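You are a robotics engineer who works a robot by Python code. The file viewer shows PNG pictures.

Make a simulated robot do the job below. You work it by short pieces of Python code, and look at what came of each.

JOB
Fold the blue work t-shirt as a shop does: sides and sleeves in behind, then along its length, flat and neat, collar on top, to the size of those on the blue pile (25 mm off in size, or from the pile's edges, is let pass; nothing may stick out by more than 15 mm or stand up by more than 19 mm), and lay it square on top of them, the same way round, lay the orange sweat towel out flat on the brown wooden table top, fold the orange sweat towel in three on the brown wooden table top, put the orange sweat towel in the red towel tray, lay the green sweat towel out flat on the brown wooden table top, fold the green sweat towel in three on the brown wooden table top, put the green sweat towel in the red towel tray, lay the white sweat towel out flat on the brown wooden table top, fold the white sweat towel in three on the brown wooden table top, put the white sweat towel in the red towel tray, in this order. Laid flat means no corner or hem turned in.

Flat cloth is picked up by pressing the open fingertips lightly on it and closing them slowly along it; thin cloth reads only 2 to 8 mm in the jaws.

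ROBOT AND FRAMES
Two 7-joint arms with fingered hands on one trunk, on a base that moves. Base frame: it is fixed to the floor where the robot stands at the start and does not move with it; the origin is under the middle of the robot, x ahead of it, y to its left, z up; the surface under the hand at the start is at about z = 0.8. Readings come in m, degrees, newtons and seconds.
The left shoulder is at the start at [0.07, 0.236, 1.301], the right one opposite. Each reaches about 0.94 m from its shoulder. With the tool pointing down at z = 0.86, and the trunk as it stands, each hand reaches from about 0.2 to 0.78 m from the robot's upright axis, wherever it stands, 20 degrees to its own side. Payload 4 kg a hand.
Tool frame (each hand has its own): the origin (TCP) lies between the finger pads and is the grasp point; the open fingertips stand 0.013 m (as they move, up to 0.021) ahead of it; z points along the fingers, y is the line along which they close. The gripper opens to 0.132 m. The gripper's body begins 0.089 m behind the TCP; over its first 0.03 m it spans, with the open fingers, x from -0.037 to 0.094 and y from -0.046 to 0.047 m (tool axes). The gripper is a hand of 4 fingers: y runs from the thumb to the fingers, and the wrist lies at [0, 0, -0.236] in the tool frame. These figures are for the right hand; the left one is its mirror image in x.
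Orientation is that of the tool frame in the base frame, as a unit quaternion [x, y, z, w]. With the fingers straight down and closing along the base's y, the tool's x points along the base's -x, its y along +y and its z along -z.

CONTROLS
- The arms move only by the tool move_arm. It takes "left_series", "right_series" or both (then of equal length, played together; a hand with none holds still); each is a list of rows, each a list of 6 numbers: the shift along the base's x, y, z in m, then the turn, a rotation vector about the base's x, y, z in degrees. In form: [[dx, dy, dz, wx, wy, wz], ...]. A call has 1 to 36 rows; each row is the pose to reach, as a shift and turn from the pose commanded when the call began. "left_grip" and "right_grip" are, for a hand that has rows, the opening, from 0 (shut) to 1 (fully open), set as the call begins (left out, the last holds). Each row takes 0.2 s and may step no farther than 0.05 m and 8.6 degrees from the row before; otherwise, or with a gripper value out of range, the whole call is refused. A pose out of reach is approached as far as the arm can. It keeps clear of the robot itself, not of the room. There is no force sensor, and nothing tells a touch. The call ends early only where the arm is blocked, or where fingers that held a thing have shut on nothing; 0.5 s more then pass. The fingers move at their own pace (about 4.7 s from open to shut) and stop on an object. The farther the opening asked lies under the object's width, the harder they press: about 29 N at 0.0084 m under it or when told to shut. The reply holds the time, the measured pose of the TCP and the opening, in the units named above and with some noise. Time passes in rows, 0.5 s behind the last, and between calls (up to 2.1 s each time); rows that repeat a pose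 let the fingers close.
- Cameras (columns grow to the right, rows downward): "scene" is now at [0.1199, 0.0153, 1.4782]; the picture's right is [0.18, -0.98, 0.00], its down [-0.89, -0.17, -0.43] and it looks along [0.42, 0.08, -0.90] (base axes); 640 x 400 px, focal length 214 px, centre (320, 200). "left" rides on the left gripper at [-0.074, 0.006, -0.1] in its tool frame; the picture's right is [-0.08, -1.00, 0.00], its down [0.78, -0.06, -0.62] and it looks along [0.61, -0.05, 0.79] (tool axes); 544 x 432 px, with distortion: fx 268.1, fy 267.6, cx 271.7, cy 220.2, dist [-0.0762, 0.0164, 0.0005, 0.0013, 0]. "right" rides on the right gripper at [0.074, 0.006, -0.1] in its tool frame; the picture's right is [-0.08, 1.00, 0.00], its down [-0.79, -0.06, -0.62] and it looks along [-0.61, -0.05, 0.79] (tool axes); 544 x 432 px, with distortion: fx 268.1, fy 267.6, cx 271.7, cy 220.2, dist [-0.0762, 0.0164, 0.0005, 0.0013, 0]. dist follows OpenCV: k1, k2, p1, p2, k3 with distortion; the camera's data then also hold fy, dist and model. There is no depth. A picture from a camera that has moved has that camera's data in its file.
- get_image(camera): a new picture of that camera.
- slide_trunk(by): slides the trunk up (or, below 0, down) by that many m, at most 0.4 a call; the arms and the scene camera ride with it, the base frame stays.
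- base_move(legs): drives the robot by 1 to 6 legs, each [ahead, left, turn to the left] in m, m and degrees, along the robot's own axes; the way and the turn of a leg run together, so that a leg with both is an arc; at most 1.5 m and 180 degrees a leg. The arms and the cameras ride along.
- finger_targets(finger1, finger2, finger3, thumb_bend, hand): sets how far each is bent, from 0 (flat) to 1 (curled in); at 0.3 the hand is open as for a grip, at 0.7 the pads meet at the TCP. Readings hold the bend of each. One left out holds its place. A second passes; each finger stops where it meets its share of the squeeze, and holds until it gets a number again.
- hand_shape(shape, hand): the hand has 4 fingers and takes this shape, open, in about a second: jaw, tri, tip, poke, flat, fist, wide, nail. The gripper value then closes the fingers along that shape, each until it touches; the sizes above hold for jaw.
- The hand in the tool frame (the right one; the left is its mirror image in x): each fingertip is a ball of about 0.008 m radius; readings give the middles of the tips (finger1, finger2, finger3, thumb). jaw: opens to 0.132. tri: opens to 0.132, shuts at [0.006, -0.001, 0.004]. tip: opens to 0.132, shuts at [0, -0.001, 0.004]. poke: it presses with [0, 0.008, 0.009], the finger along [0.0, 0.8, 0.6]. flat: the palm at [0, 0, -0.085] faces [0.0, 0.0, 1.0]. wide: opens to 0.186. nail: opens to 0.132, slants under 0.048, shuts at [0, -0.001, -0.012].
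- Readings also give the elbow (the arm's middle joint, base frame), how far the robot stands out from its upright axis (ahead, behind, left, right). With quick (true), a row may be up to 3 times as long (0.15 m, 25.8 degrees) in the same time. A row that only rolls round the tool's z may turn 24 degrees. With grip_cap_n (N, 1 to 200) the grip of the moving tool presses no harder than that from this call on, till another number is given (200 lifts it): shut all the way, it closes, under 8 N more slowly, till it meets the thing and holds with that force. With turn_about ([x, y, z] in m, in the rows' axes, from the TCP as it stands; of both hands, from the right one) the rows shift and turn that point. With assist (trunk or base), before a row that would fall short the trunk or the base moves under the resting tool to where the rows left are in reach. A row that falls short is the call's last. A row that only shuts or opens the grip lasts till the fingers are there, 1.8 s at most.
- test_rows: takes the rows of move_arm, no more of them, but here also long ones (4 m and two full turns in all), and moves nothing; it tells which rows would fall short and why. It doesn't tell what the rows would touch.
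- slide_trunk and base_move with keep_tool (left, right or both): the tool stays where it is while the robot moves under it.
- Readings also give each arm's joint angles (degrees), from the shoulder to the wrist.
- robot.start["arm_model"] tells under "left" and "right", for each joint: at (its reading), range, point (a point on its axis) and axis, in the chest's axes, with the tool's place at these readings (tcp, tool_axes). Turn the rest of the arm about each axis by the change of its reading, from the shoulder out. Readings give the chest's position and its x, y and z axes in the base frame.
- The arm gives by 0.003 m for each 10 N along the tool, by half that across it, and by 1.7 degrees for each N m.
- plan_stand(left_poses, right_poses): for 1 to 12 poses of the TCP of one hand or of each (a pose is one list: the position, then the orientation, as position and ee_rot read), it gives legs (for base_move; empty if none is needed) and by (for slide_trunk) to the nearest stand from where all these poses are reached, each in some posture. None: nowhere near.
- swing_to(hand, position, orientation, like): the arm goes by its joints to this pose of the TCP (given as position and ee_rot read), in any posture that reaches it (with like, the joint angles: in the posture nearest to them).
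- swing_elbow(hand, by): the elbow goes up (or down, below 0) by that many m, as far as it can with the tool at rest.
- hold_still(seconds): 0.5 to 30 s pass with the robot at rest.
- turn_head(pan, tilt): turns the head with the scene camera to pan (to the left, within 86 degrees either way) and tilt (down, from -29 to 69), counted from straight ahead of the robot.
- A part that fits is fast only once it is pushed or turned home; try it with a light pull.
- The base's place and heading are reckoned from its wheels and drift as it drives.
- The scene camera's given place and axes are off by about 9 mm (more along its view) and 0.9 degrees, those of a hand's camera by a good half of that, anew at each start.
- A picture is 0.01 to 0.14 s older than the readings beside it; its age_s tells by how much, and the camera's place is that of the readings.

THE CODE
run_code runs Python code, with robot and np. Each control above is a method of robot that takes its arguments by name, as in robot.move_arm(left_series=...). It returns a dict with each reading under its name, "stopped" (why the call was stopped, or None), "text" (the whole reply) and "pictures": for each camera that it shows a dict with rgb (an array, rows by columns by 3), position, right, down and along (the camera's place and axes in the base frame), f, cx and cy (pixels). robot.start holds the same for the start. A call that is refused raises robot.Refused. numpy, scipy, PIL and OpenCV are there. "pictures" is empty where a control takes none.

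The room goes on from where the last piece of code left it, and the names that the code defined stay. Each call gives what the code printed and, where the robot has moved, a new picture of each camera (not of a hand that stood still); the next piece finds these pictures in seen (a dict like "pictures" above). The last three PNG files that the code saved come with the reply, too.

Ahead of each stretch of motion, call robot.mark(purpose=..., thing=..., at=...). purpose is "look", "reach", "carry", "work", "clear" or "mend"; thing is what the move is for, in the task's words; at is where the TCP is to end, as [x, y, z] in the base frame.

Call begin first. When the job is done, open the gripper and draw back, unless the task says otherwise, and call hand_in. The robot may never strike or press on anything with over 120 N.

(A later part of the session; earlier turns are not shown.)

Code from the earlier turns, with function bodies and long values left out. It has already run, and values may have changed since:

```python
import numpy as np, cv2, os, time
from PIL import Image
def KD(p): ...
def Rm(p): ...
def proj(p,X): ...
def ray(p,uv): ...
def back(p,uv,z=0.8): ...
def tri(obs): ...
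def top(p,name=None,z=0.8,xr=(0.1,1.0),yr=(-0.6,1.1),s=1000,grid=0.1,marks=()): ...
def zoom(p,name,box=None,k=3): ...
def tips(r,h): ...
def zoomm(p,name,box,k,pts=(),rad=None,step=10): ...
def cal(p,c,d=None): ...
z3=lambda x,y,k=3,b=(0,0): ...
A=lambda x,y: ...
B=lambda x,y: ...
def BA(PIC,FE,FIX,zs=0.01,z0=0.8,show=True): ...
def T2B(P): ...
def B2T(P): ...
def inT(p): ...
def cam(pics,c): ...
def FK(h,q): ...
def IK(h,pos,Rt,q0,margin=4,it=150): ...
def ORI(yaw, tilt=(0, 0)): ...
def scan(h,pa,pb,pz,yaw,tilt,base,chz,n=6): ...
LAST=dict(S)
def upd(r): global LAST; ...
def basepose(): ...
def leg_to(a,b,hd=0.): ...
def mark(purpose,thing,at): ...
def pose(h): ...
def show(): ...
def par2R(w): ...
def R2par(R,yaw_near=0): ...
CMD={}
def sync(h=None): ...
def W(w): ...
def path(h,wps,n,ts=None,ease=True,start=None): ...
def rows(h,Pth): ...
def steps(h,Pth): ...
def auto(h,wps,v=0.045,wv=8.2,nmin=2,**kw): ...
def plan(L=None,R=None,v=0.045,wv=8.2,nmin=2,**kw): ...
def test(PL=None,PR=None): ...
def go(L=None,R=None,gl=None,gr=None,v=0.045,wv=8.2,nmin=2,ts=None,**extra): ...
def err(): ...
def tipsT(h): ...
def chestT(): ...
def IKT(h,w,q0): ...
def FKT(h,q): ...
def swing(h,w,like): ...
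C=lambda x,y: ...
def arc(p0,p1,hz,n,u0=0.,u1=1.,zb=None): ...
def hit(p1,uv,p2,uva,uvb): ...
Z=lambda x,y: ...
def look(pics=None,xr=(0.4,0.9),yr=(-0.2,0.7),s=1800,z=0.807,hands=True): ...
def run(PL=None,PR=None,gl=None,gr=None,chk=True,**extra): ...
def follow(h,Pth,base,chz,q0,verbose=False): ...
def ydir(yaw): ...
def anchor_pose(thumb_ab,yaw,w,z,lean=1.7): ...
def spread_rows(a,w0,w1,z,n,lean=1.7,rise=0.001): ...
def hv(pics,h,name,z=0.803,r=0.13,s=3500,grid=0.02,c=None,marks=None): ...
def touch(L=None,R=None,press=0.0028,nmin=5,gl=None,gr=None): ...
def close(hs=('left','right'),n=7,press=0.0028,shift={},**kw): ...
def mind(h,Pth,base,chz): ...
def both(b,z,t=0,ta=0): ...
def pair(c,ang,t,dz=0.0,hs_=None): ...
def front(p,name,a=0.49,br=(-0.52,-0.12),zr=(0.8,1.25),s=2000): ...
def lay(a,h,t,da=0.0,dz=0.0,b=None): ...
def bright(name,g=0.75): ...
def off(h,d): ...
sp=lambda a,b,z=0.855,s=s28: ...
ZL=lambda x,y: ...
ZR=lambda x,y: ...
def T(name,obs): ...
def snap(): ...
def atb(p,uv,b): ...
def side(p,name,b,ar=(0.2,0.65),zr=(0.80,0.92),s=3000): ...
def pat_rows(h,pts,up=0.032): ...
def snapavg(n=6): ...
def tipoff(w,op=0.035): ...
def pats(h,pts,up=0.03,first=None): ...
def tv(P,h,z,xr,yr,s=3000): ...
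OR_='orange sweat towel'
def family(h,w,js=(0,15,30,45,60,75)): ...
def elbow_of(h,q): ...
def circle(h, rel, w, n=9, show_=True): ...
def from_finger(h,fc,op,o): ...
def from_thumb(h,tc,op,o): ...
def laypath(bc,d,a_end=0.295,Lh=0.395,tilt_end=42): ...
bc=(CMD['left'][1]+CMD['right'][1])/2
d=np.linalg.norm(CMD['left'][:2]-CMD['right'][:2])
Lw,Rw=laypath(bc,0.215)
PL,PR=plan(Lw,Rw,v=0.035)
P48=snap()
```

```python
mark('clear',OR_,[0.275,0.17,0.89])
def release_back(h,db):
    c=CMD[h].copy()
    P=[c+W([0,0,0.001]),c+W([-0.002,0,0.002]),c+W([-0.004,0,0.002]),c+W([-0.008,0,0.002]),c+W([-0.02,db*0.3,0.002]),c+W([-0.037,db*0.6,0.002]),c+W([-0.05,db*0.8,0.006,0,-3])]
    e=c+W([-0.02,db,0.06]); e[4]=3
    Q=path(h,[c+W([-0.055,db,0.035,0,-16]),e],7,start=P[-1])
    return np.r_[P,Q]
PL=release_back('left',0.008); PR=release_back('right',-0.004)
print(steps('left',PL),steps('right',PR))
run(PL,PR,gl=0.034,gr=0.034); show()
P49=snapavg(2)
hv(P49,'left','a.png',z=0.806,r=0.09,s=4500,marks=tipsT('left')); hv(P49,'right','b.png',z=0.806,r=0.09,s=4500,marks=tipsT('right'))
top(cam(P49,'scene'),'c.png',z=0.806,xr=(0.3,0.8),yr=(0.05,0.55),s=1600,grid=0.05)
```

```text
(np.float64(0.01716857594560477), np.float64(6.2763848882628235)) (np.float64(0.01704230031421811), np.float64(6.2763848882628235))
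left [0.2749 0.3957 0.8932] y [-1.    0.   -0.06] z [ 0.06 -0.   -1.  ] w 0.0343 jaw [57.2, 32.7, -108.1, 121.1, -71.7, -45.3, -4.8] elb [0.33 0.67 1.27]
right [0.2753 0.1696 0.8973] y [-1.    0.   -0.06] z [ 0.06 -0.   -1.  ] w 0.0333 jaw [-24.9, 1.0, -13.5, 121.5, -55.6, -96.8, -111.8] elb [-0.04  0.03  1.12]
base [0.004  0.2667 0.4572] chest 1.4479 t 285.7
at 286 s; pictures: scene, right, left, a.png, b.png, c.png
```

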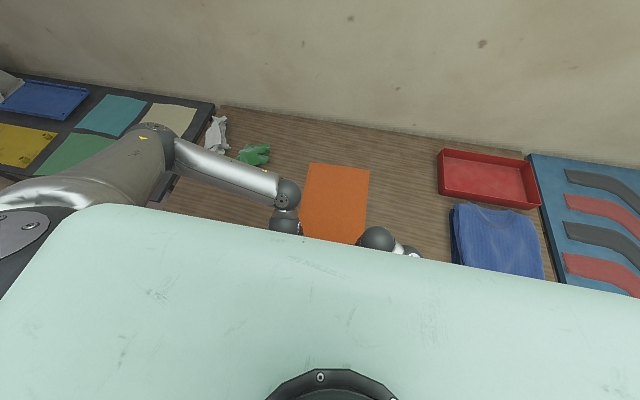

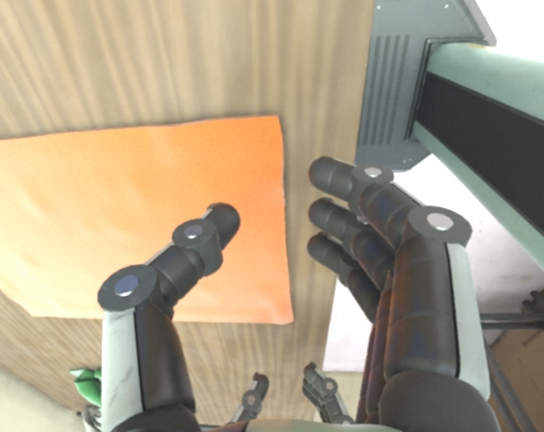

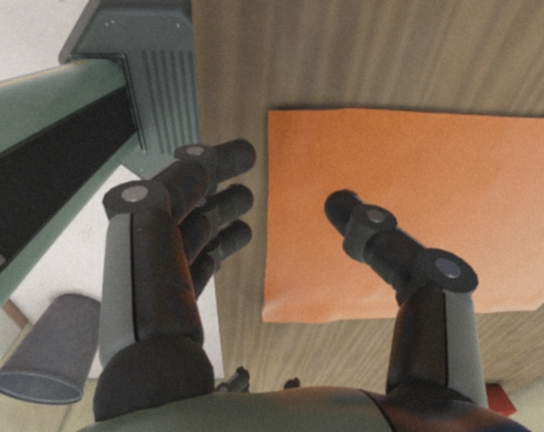

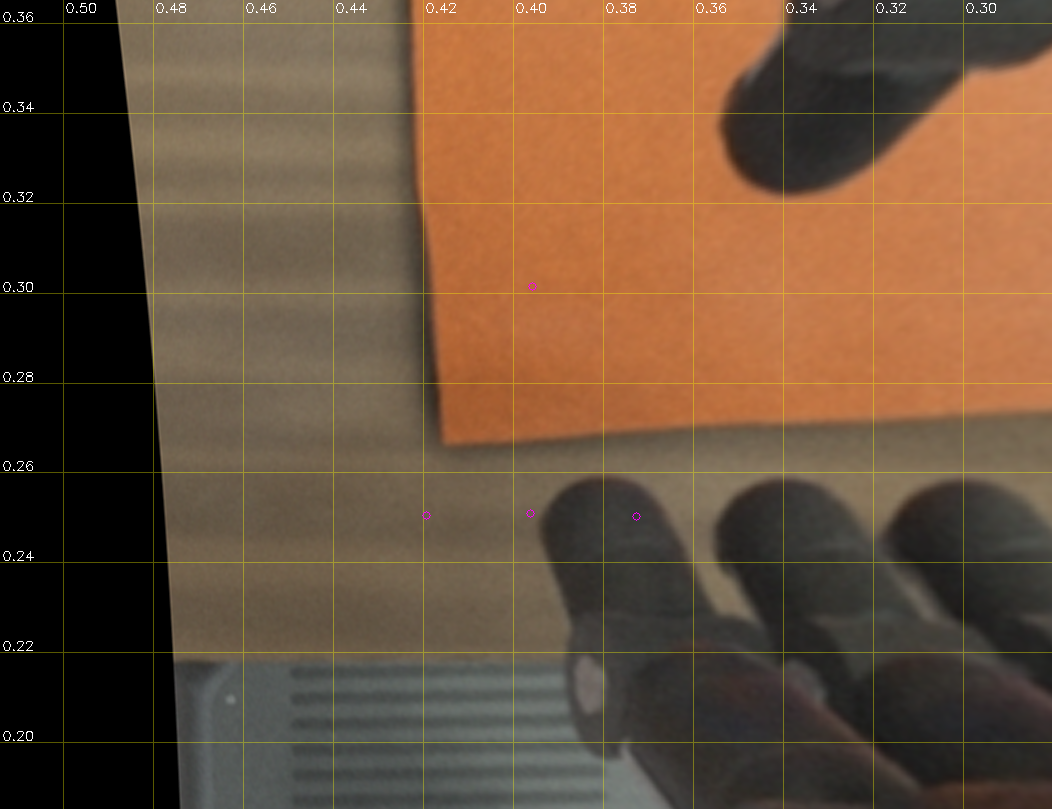

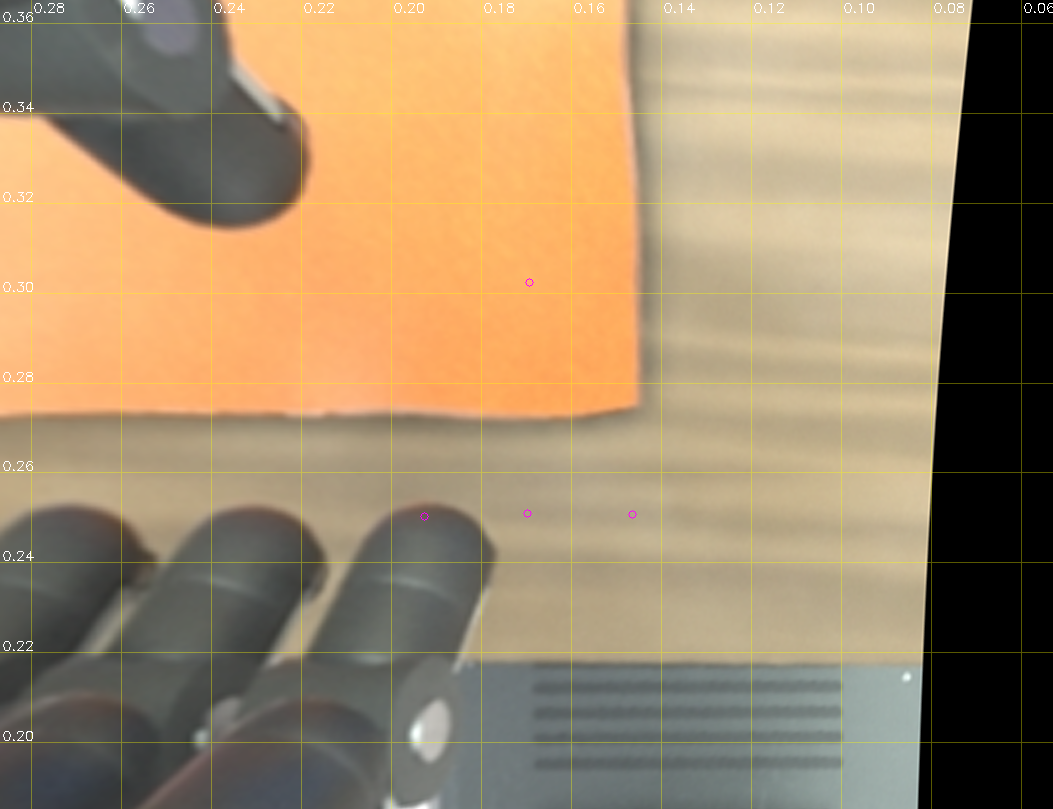

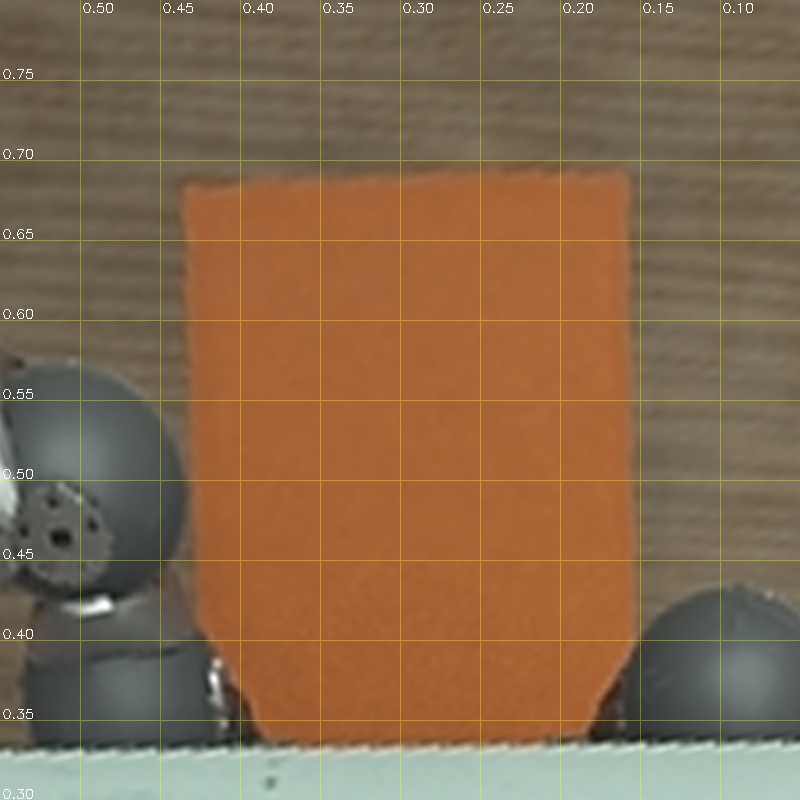

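```python
wl=W([0.2855,0.393,0.8085,92,4,0]); wr=W([0.2895,0.170,0.8125,92,4,0])
mark('reach',OR_,wr[:3])
go([wl+W([0,0,0.025]),wl],[wr+W([0,0,0.025]),wr],gl=0.042,gr=0.042,nmin=5,ts=[0.6,1]); err()
P50=snap()
zoom(P50['left'],'a.png',(100,60,460,320),3); zoom(P50['right'],'b.png',(100,60,460,320),3); print(np.round(tipsT('left'),3),np.round(tipsT('right'),3))
```

```text
left meas-cmd mm [-1.1 -1.3  4.5] deg [ 0.1  0.5 -0.2] w 0.042 bend [0.58, 0.58, 0.58, 0.57]
right meas-cmd mm [0.3 0.1 1.9] deg [0.1 0.1 0. ] w 0.0416 bend [0.58, 0.58, 0.58, 0.57]
[[0.256 0.413 0.806]
 [0.256 0.391 0.807]
 [0.258 0.368 0.806]
 [0.316 0.392 0.81 ]] [[0.263 0.146 0.808]
 [0.262 0.17  0.808]
 [0.26  0.192 0.807]
 [0.322 0.172 0.813]]
at 287 s; pictures: scene, right, left, a.png, b.png
```

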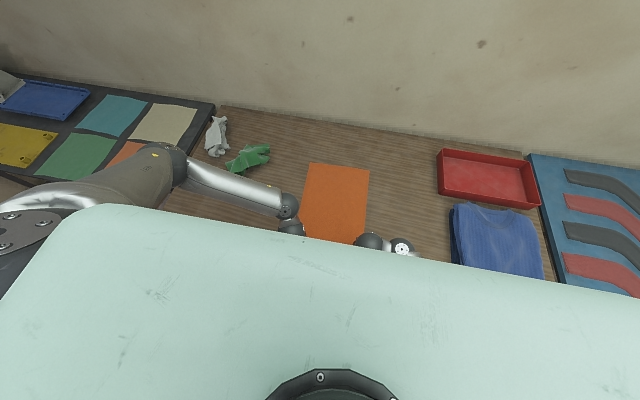

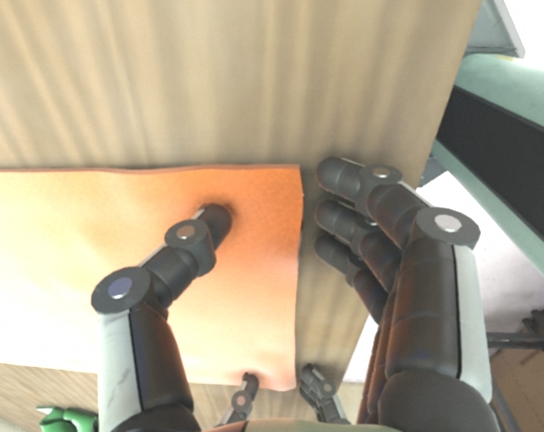

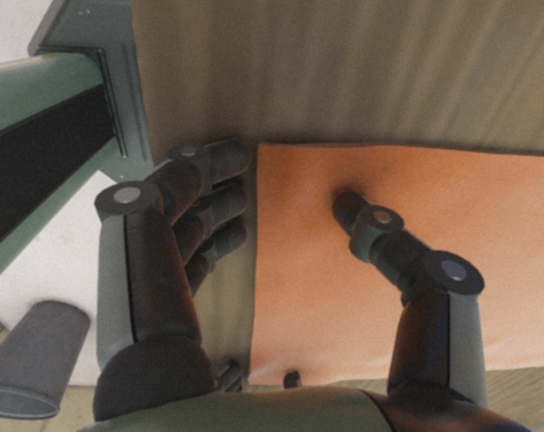

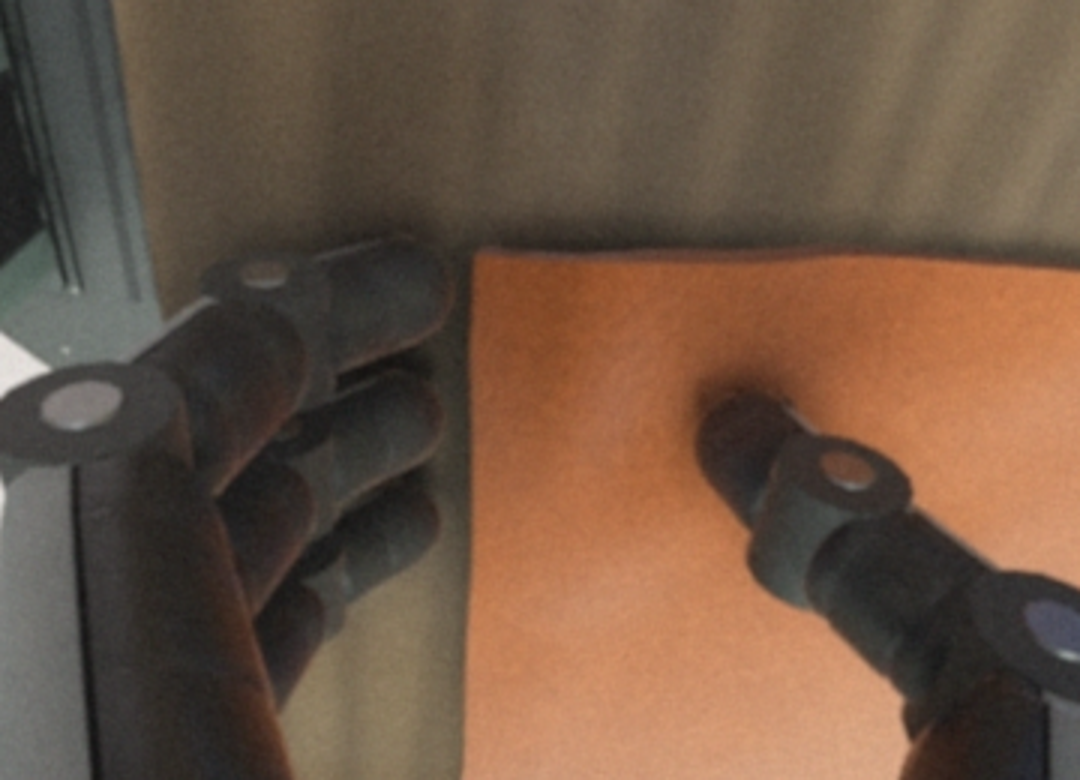

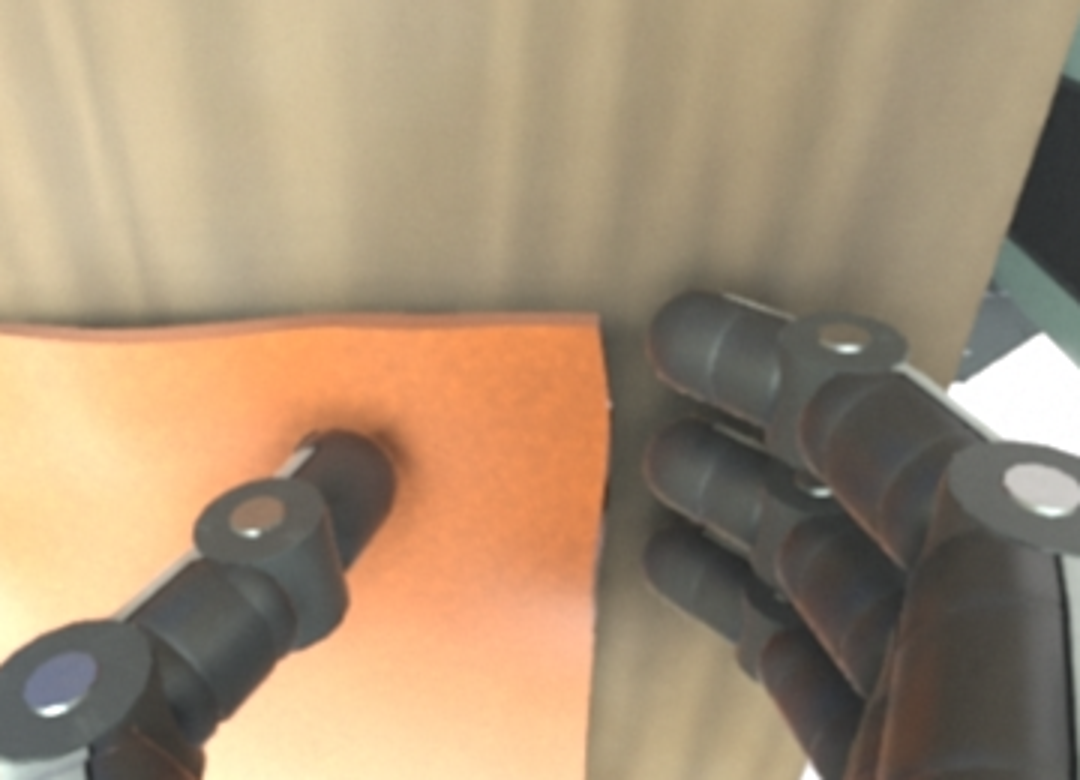

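```python
close(n=9,press=0.0028)
P51=snap()
mark('work',OR_,[0.505,0.178,0.83])
go([off('left',[0.012,0.001,0.04])],[off('right',[0.012,0,0.04])],nmin=3); err()
P52=snap()
Image.fromarray(np.hstack([P51['left']['rgb'][80:330,130:420],P51['right']['rgb'][80:330,130:420]])).resize((1450,625),Image.BICUBIC).save('a.png')
Image.fromarray(np.hstack([P52['left']['rgb'][80:330,130:420],P52['right']['rgb'][80:330,130:420]])).resize((1450,625),Image.BICUBIC).save('b.png')
```

```text
left meas-cmd mm [-0.7 -1.9  2.8] deg [-0.1 -0.1 -0.1] w 0.0049 bend [0.71, 0.69, 0.72, 0.66]
right meas-cmd mm [-0.8  0.3  2. ] deg [ 0.2 -0.   0. ] w 0.008 bend [0.71, 0.7, 0.72, 0.63]
left meas-cmd mm [-0.7 -2.1  0.2] deg [-0.1  0.2 -0.2] w 0.0003 bend [0.78, 0.69, 0.75, 0.68]
right meas-cmd mm [0.6 0.9 0.7] deg [0.3 0.2 0.4] w 0.0018 bend [0.8, 0.71, 0.75, 0.66]
at 292 s; pictures: scene, right, left, a.png, b.png
```

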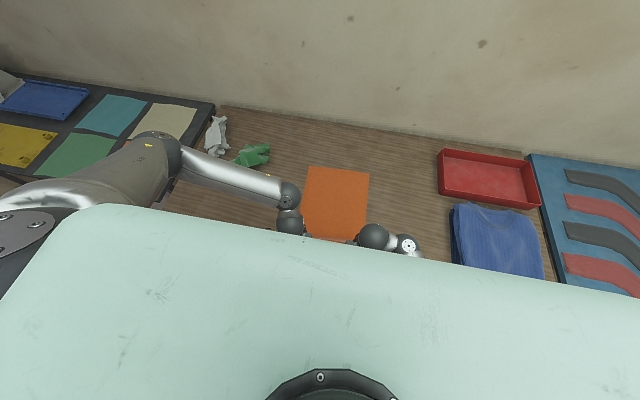

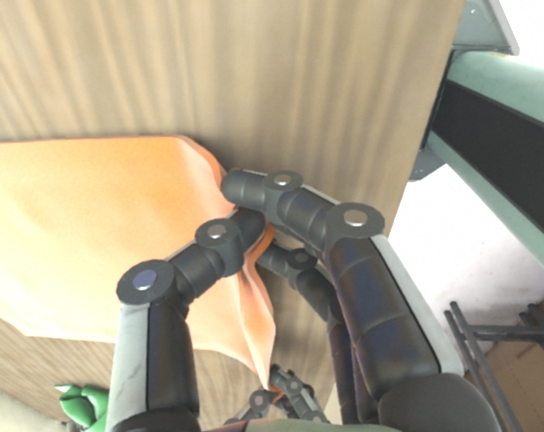

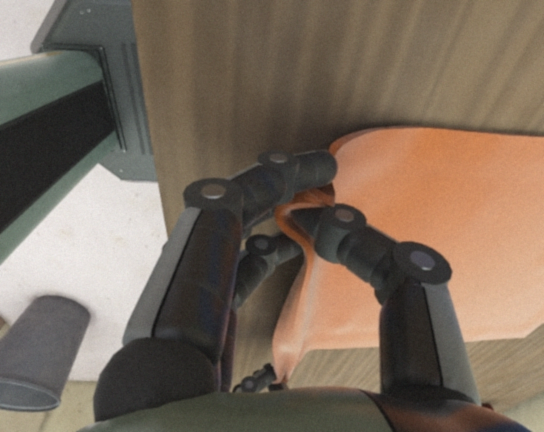

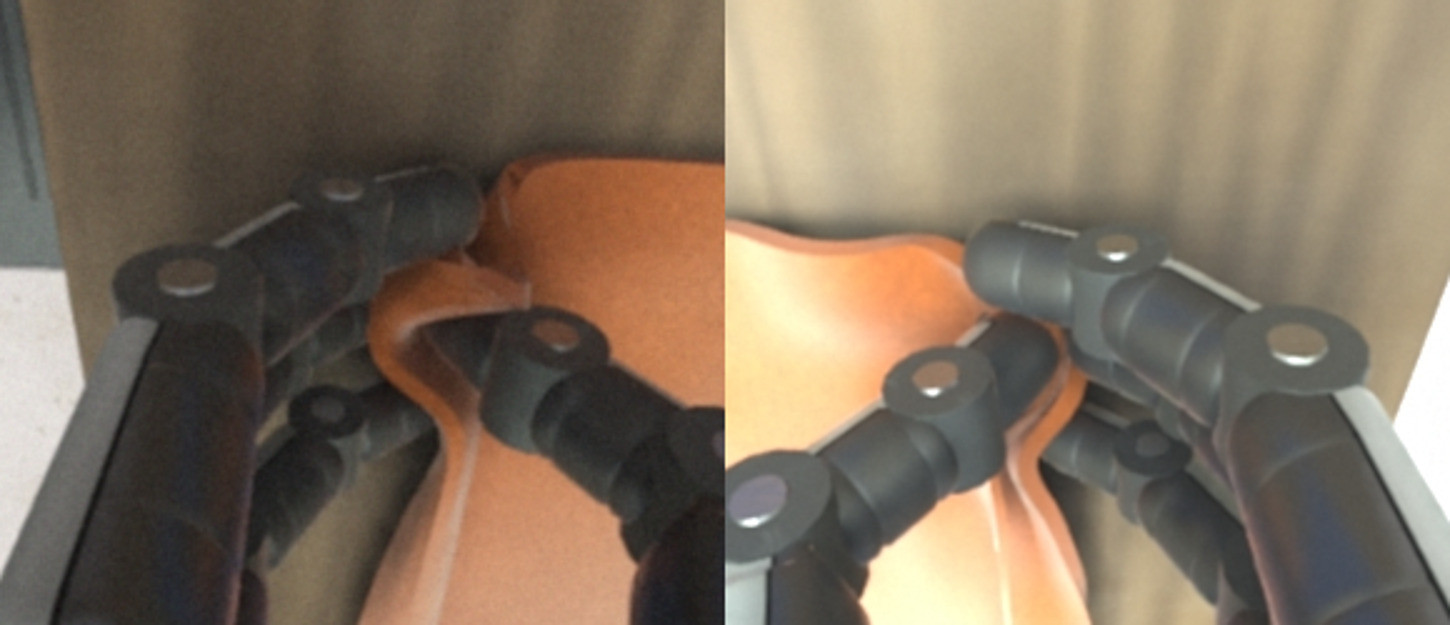

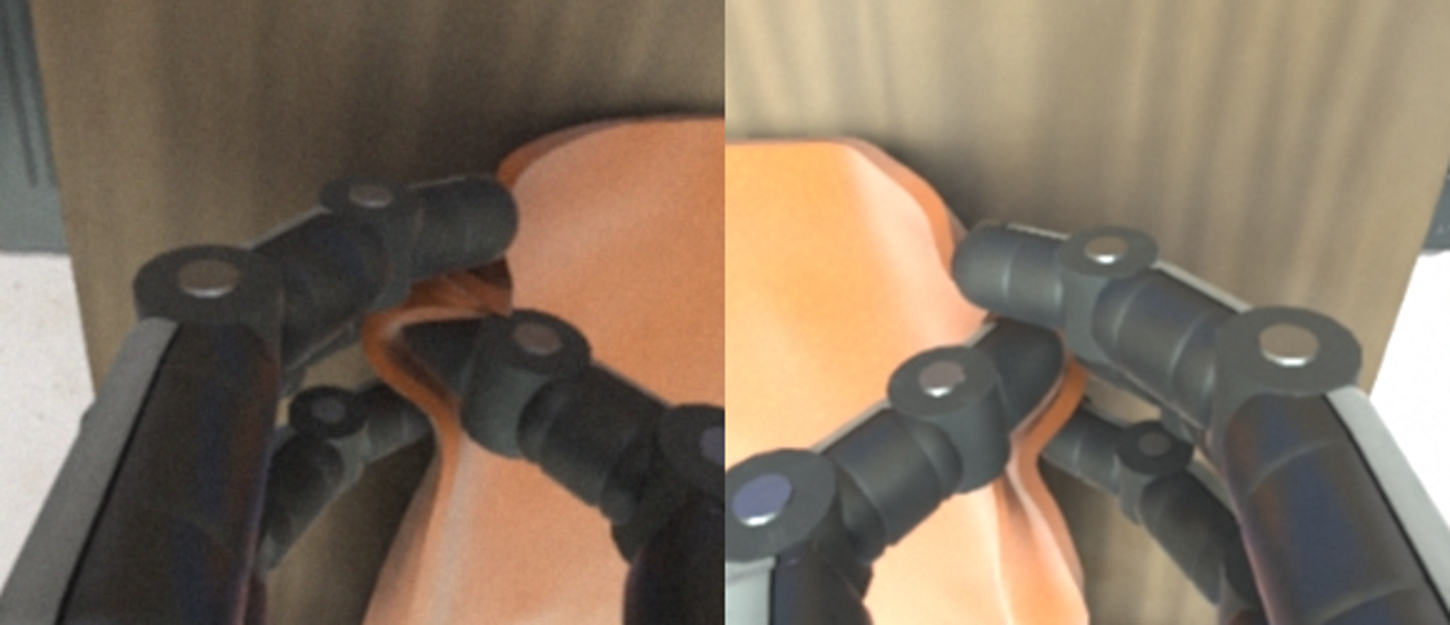

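```python
top(cam(P52,'scene'),'a.png',z=0.806,xr=(0.3,0.8),yr=(0.05,0.55),s=1800,grid=0.02)
zoom(P52['left'],'b.png',(220,300,320,400),8); zoom(P52['right'],'c.png',(230,330,330,430),8); show()
```

```text
left [0.2968 0.3919 0.8504] y [-1.   -0.03 -0.07] z [ 0.07 -0.   -1.  ] w 0.0003 jaw [54.3, 32.2, -108.6, 111.8, -62.0, -45.4, -14.9] elb [0.32 0.67 1.26]
right [0.3021 0.1709 0.8523] y [-1.   -0.04 -0.07] z [ 0.07  0.01 -1.  ] w 0.0018 jaw [-15.9, 8.9, -19.4, 110.7, -59.3, -88.1, -101.4] elb [ 0.01 -0.01  1.11]
base [0.004  0.2667 0.4572] chest 1.4478 t 291.6
at 292 s; pictures: a.png, b.png, c.png
```

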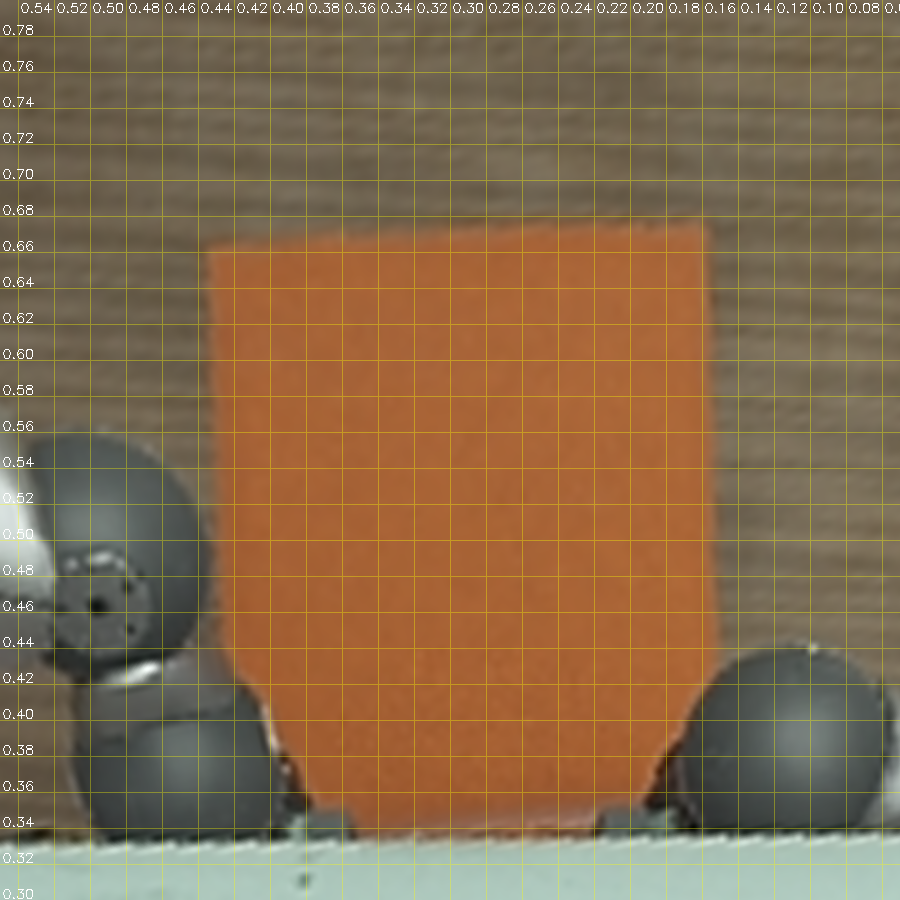

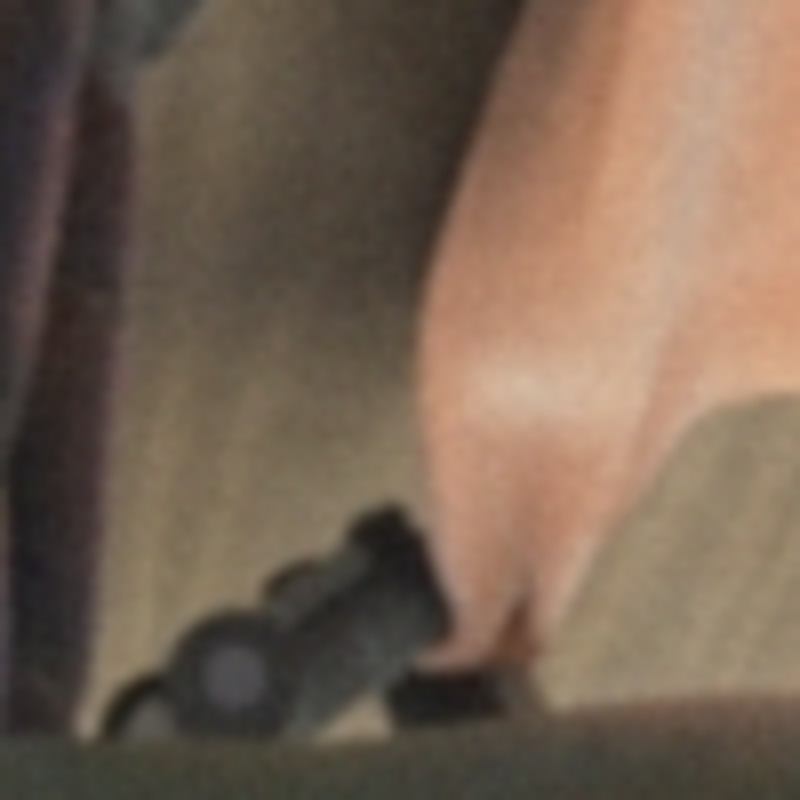

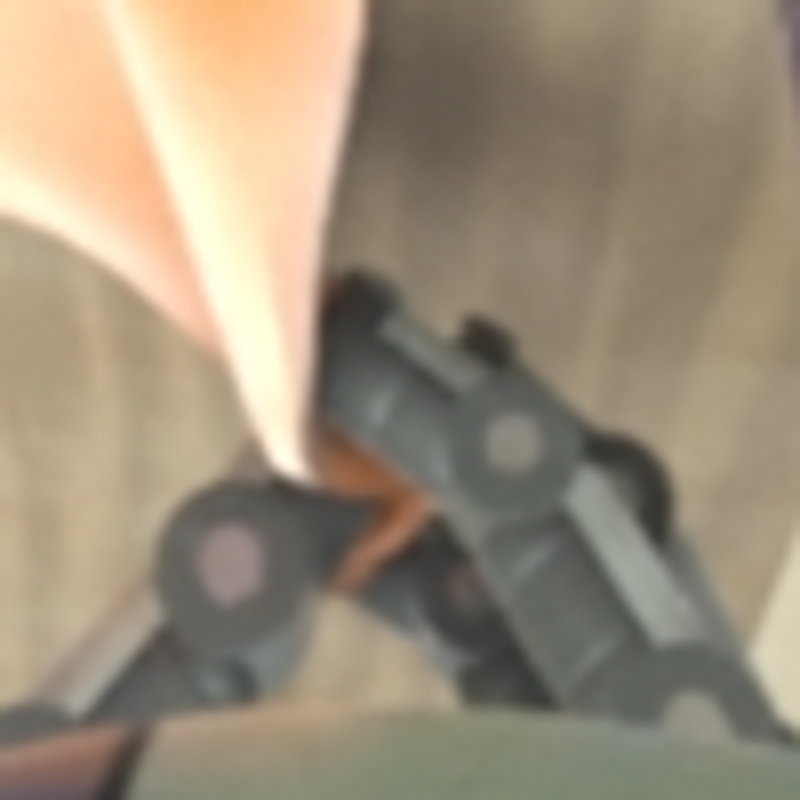

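```python
def foldarc(h,end,ztop,n=13):
    c=CMD[h].copy(); e=W(end); d=e-c
    pts=[c+d*0.16,c+d*0.5,c+d*0.86,e]
    pts[0][2]=c[2]+(ztop-c[2])*0.62; pts[1][2]=ztop; pts[2][2]=e[2]+(ztop-e[2])*0.55
    return path(h,pts,n)
PL=foldarc('left',[0.482,0.402,0.827,92,-10,0],0.915); PR=foldarc('right',[0.493,0.179,0.830,92,-10,0],0.918)
print(steps('left',PL)); run(PL,PR); show()
P53=snap()
top(cam(P53,'scene'),'a.png',z=0.81,xr=(0.3,0.8),yr=(0.05,0.55),s=1800,grid=0.02)
hv(P53,'left','b.png',z=0.808,r=0.14,c=(0.47,0.38),s=3000,marks=tipsT('left')); hv(P53,'right','c.png',z=0.808,r=0.14,c=(0.47,0.2),s=3000,marks=tipsT('right'))
```

```text
(np.float64(0.024736467404717744), np.float64(1.7237787224475456))
left [0.4823 0.3994 0.8277] y [-0.99 -0.03  0.17] z [-0.17 -0.   -0.99] w 0.0 jaw [64.0, 16.9, -106.0, 64.1, -64.5, -5.4, -40.2] elb [0.38 0.58 1.29]
right [0.4928 0.1806 0.8305] y [-0.98 -0.04  0.17] z [-0.17  0.   -0.98] w 0.0014 jaw [15.1, -6.8, -8.5, 69.2, -25.0, -95.3, -146.6] elb [0.19 0.08 1.12]
base [0.004  0.2667 0.4572] chest 1.4475 t 295.3
at 295 s; pictures: scene, right, left, a.png, b.png, c.png
```

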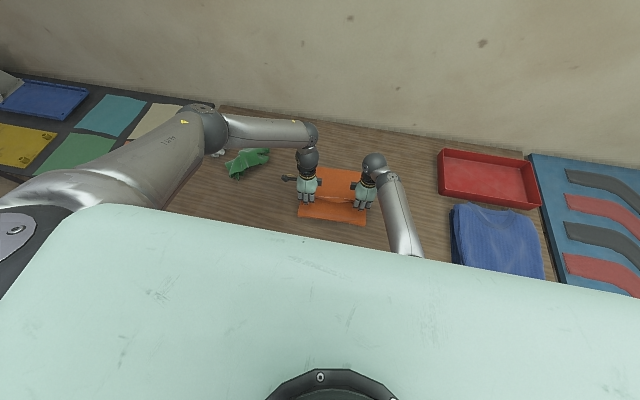

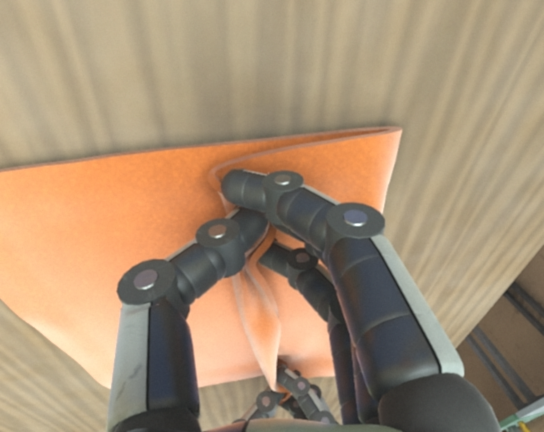

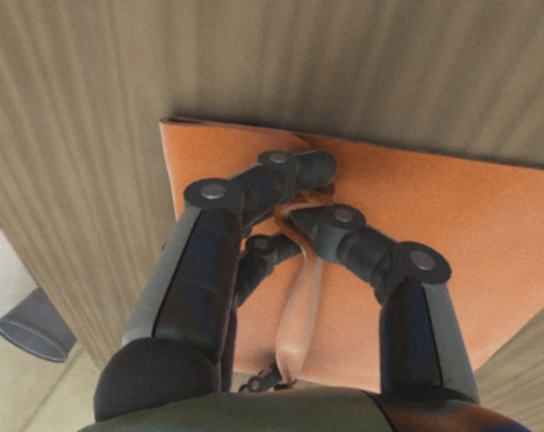

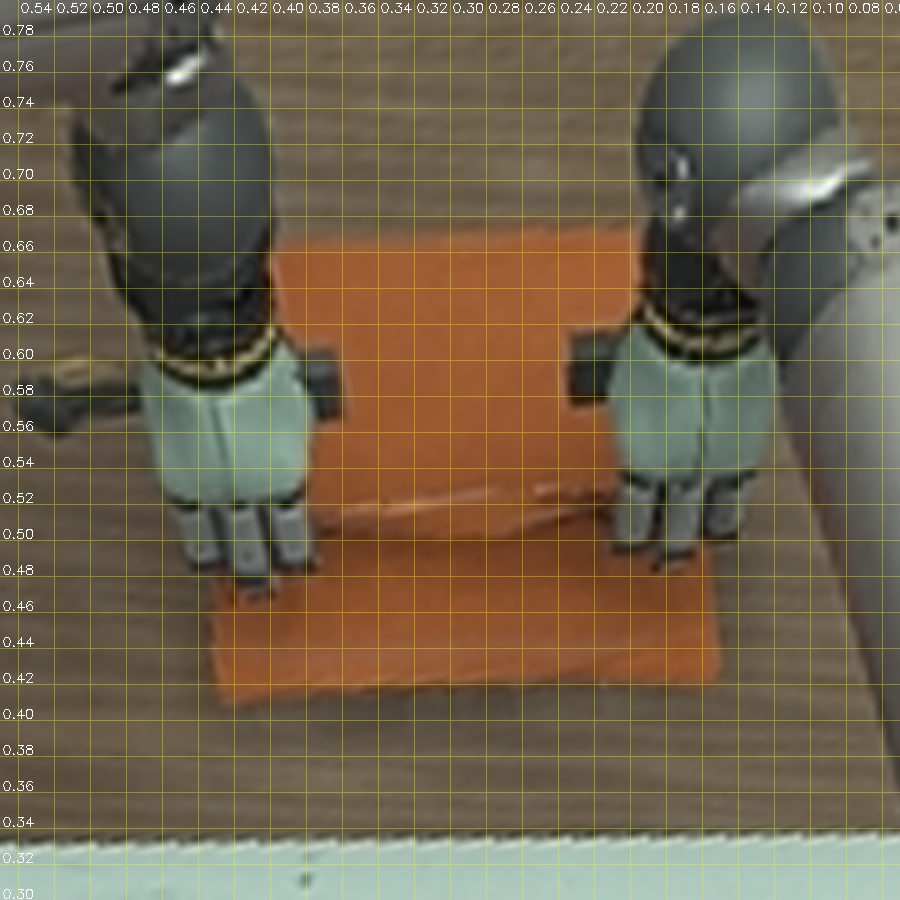

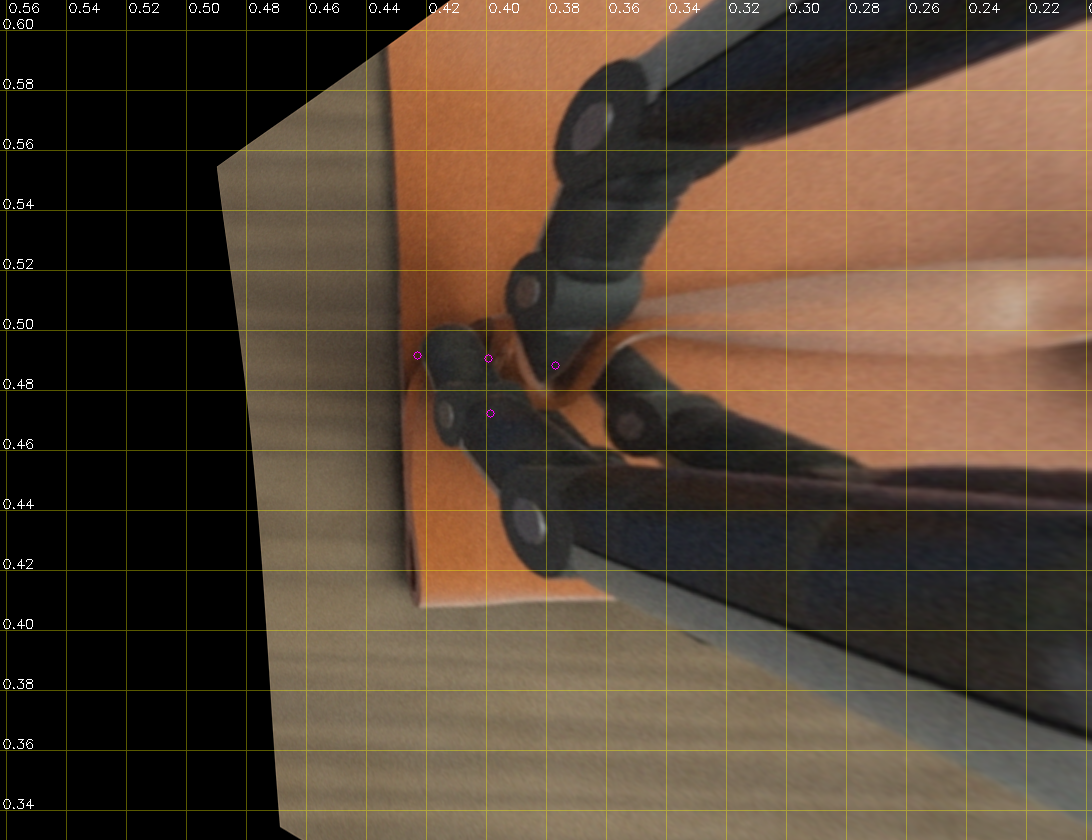

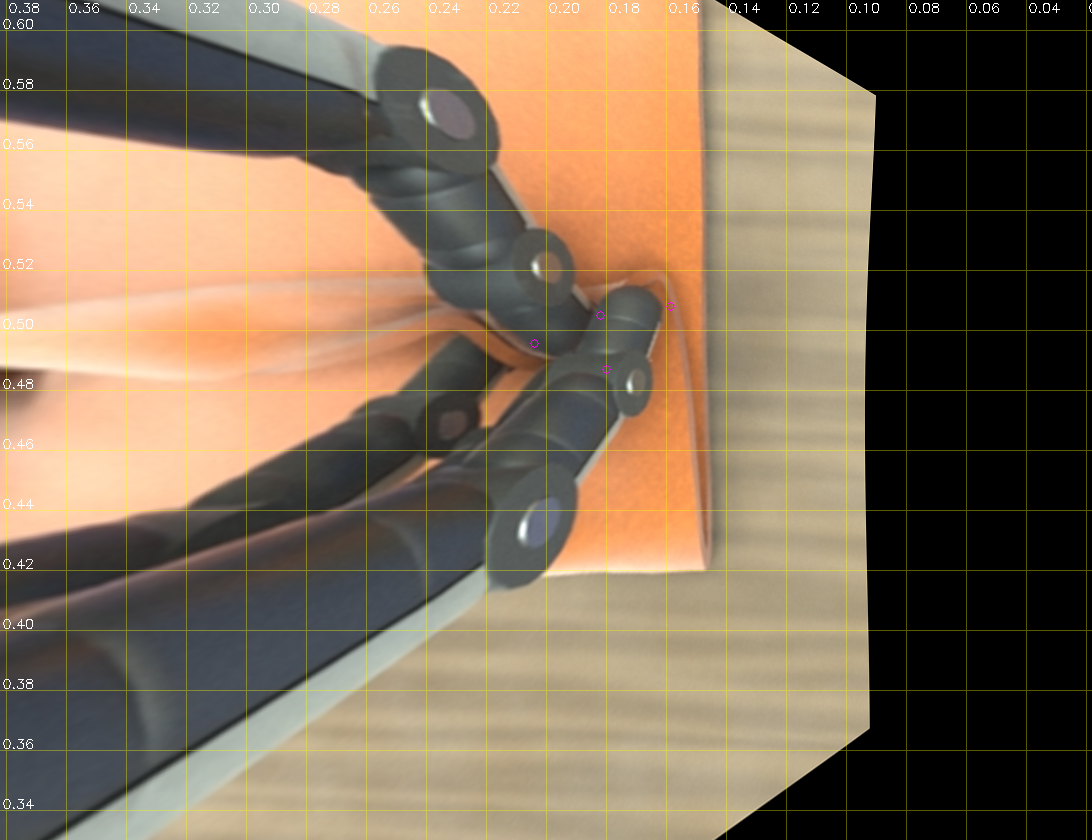

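```python
mark('mend',OR_,[0.44,0.177,0.832])
def wp(h,a,z,t):
    da=0 if h=='left' else 0.011; b=(0.403 if h=='left' else 0.177)+(a-0.482)*0.038
    return [a+da,b,z+(0 if h=='left' else 0.003),92,t,0]
pts=[(0.45,0.875,-10),(0.395,0.90,-12),(0.392,0.868,-17),(0.415,0.84,-21),(0.432,0.829,-22)]
go([wp('left',*p) for p in pts],[wp('right',*p) for p in pts],v=0.03); show()
P54=snap()
top(cam(P54,'scene'),'a.png',z=0.81,xr=(0.3,0.8),yr=(0.05,0.55),s=1800,grid=0.02)
hv(P54,'left','b.png',z=0.808,r=0.12,c=(0.44,0.38),s=3000,marks=tipsT('left')); hv(P54,'right','c.png',z=0.808,r=0.12,c=(0.44,0.2),s=3000,marks=tipsT('right'))
```

```text
left [0.4321 0.3974 0.829 ] y [-0.93 -0.03  0.37] z [-0.37  0.   -0.93] w 0.0 jaw [63.6, 13.2, -108.8, 58.8, -70.6, 6.0, -41.4] elb [0.38 0.56 1.29]
right [0.4428 0.1773 0.8322] y [-0.92 -0.04  0.38] z [-0.38  0.01 -0.93] w 0.0018 jaw [13.4, -8.7, -9.5, 69.0, -3.9, -105.4, -165.6] elb [0.19 0.09 1.12]
base [0.004  0.2667 0.4572] chest 1.448 t 297.7
at 298 s; pictures: scene, right, left, a.png, b.png, c.png
```

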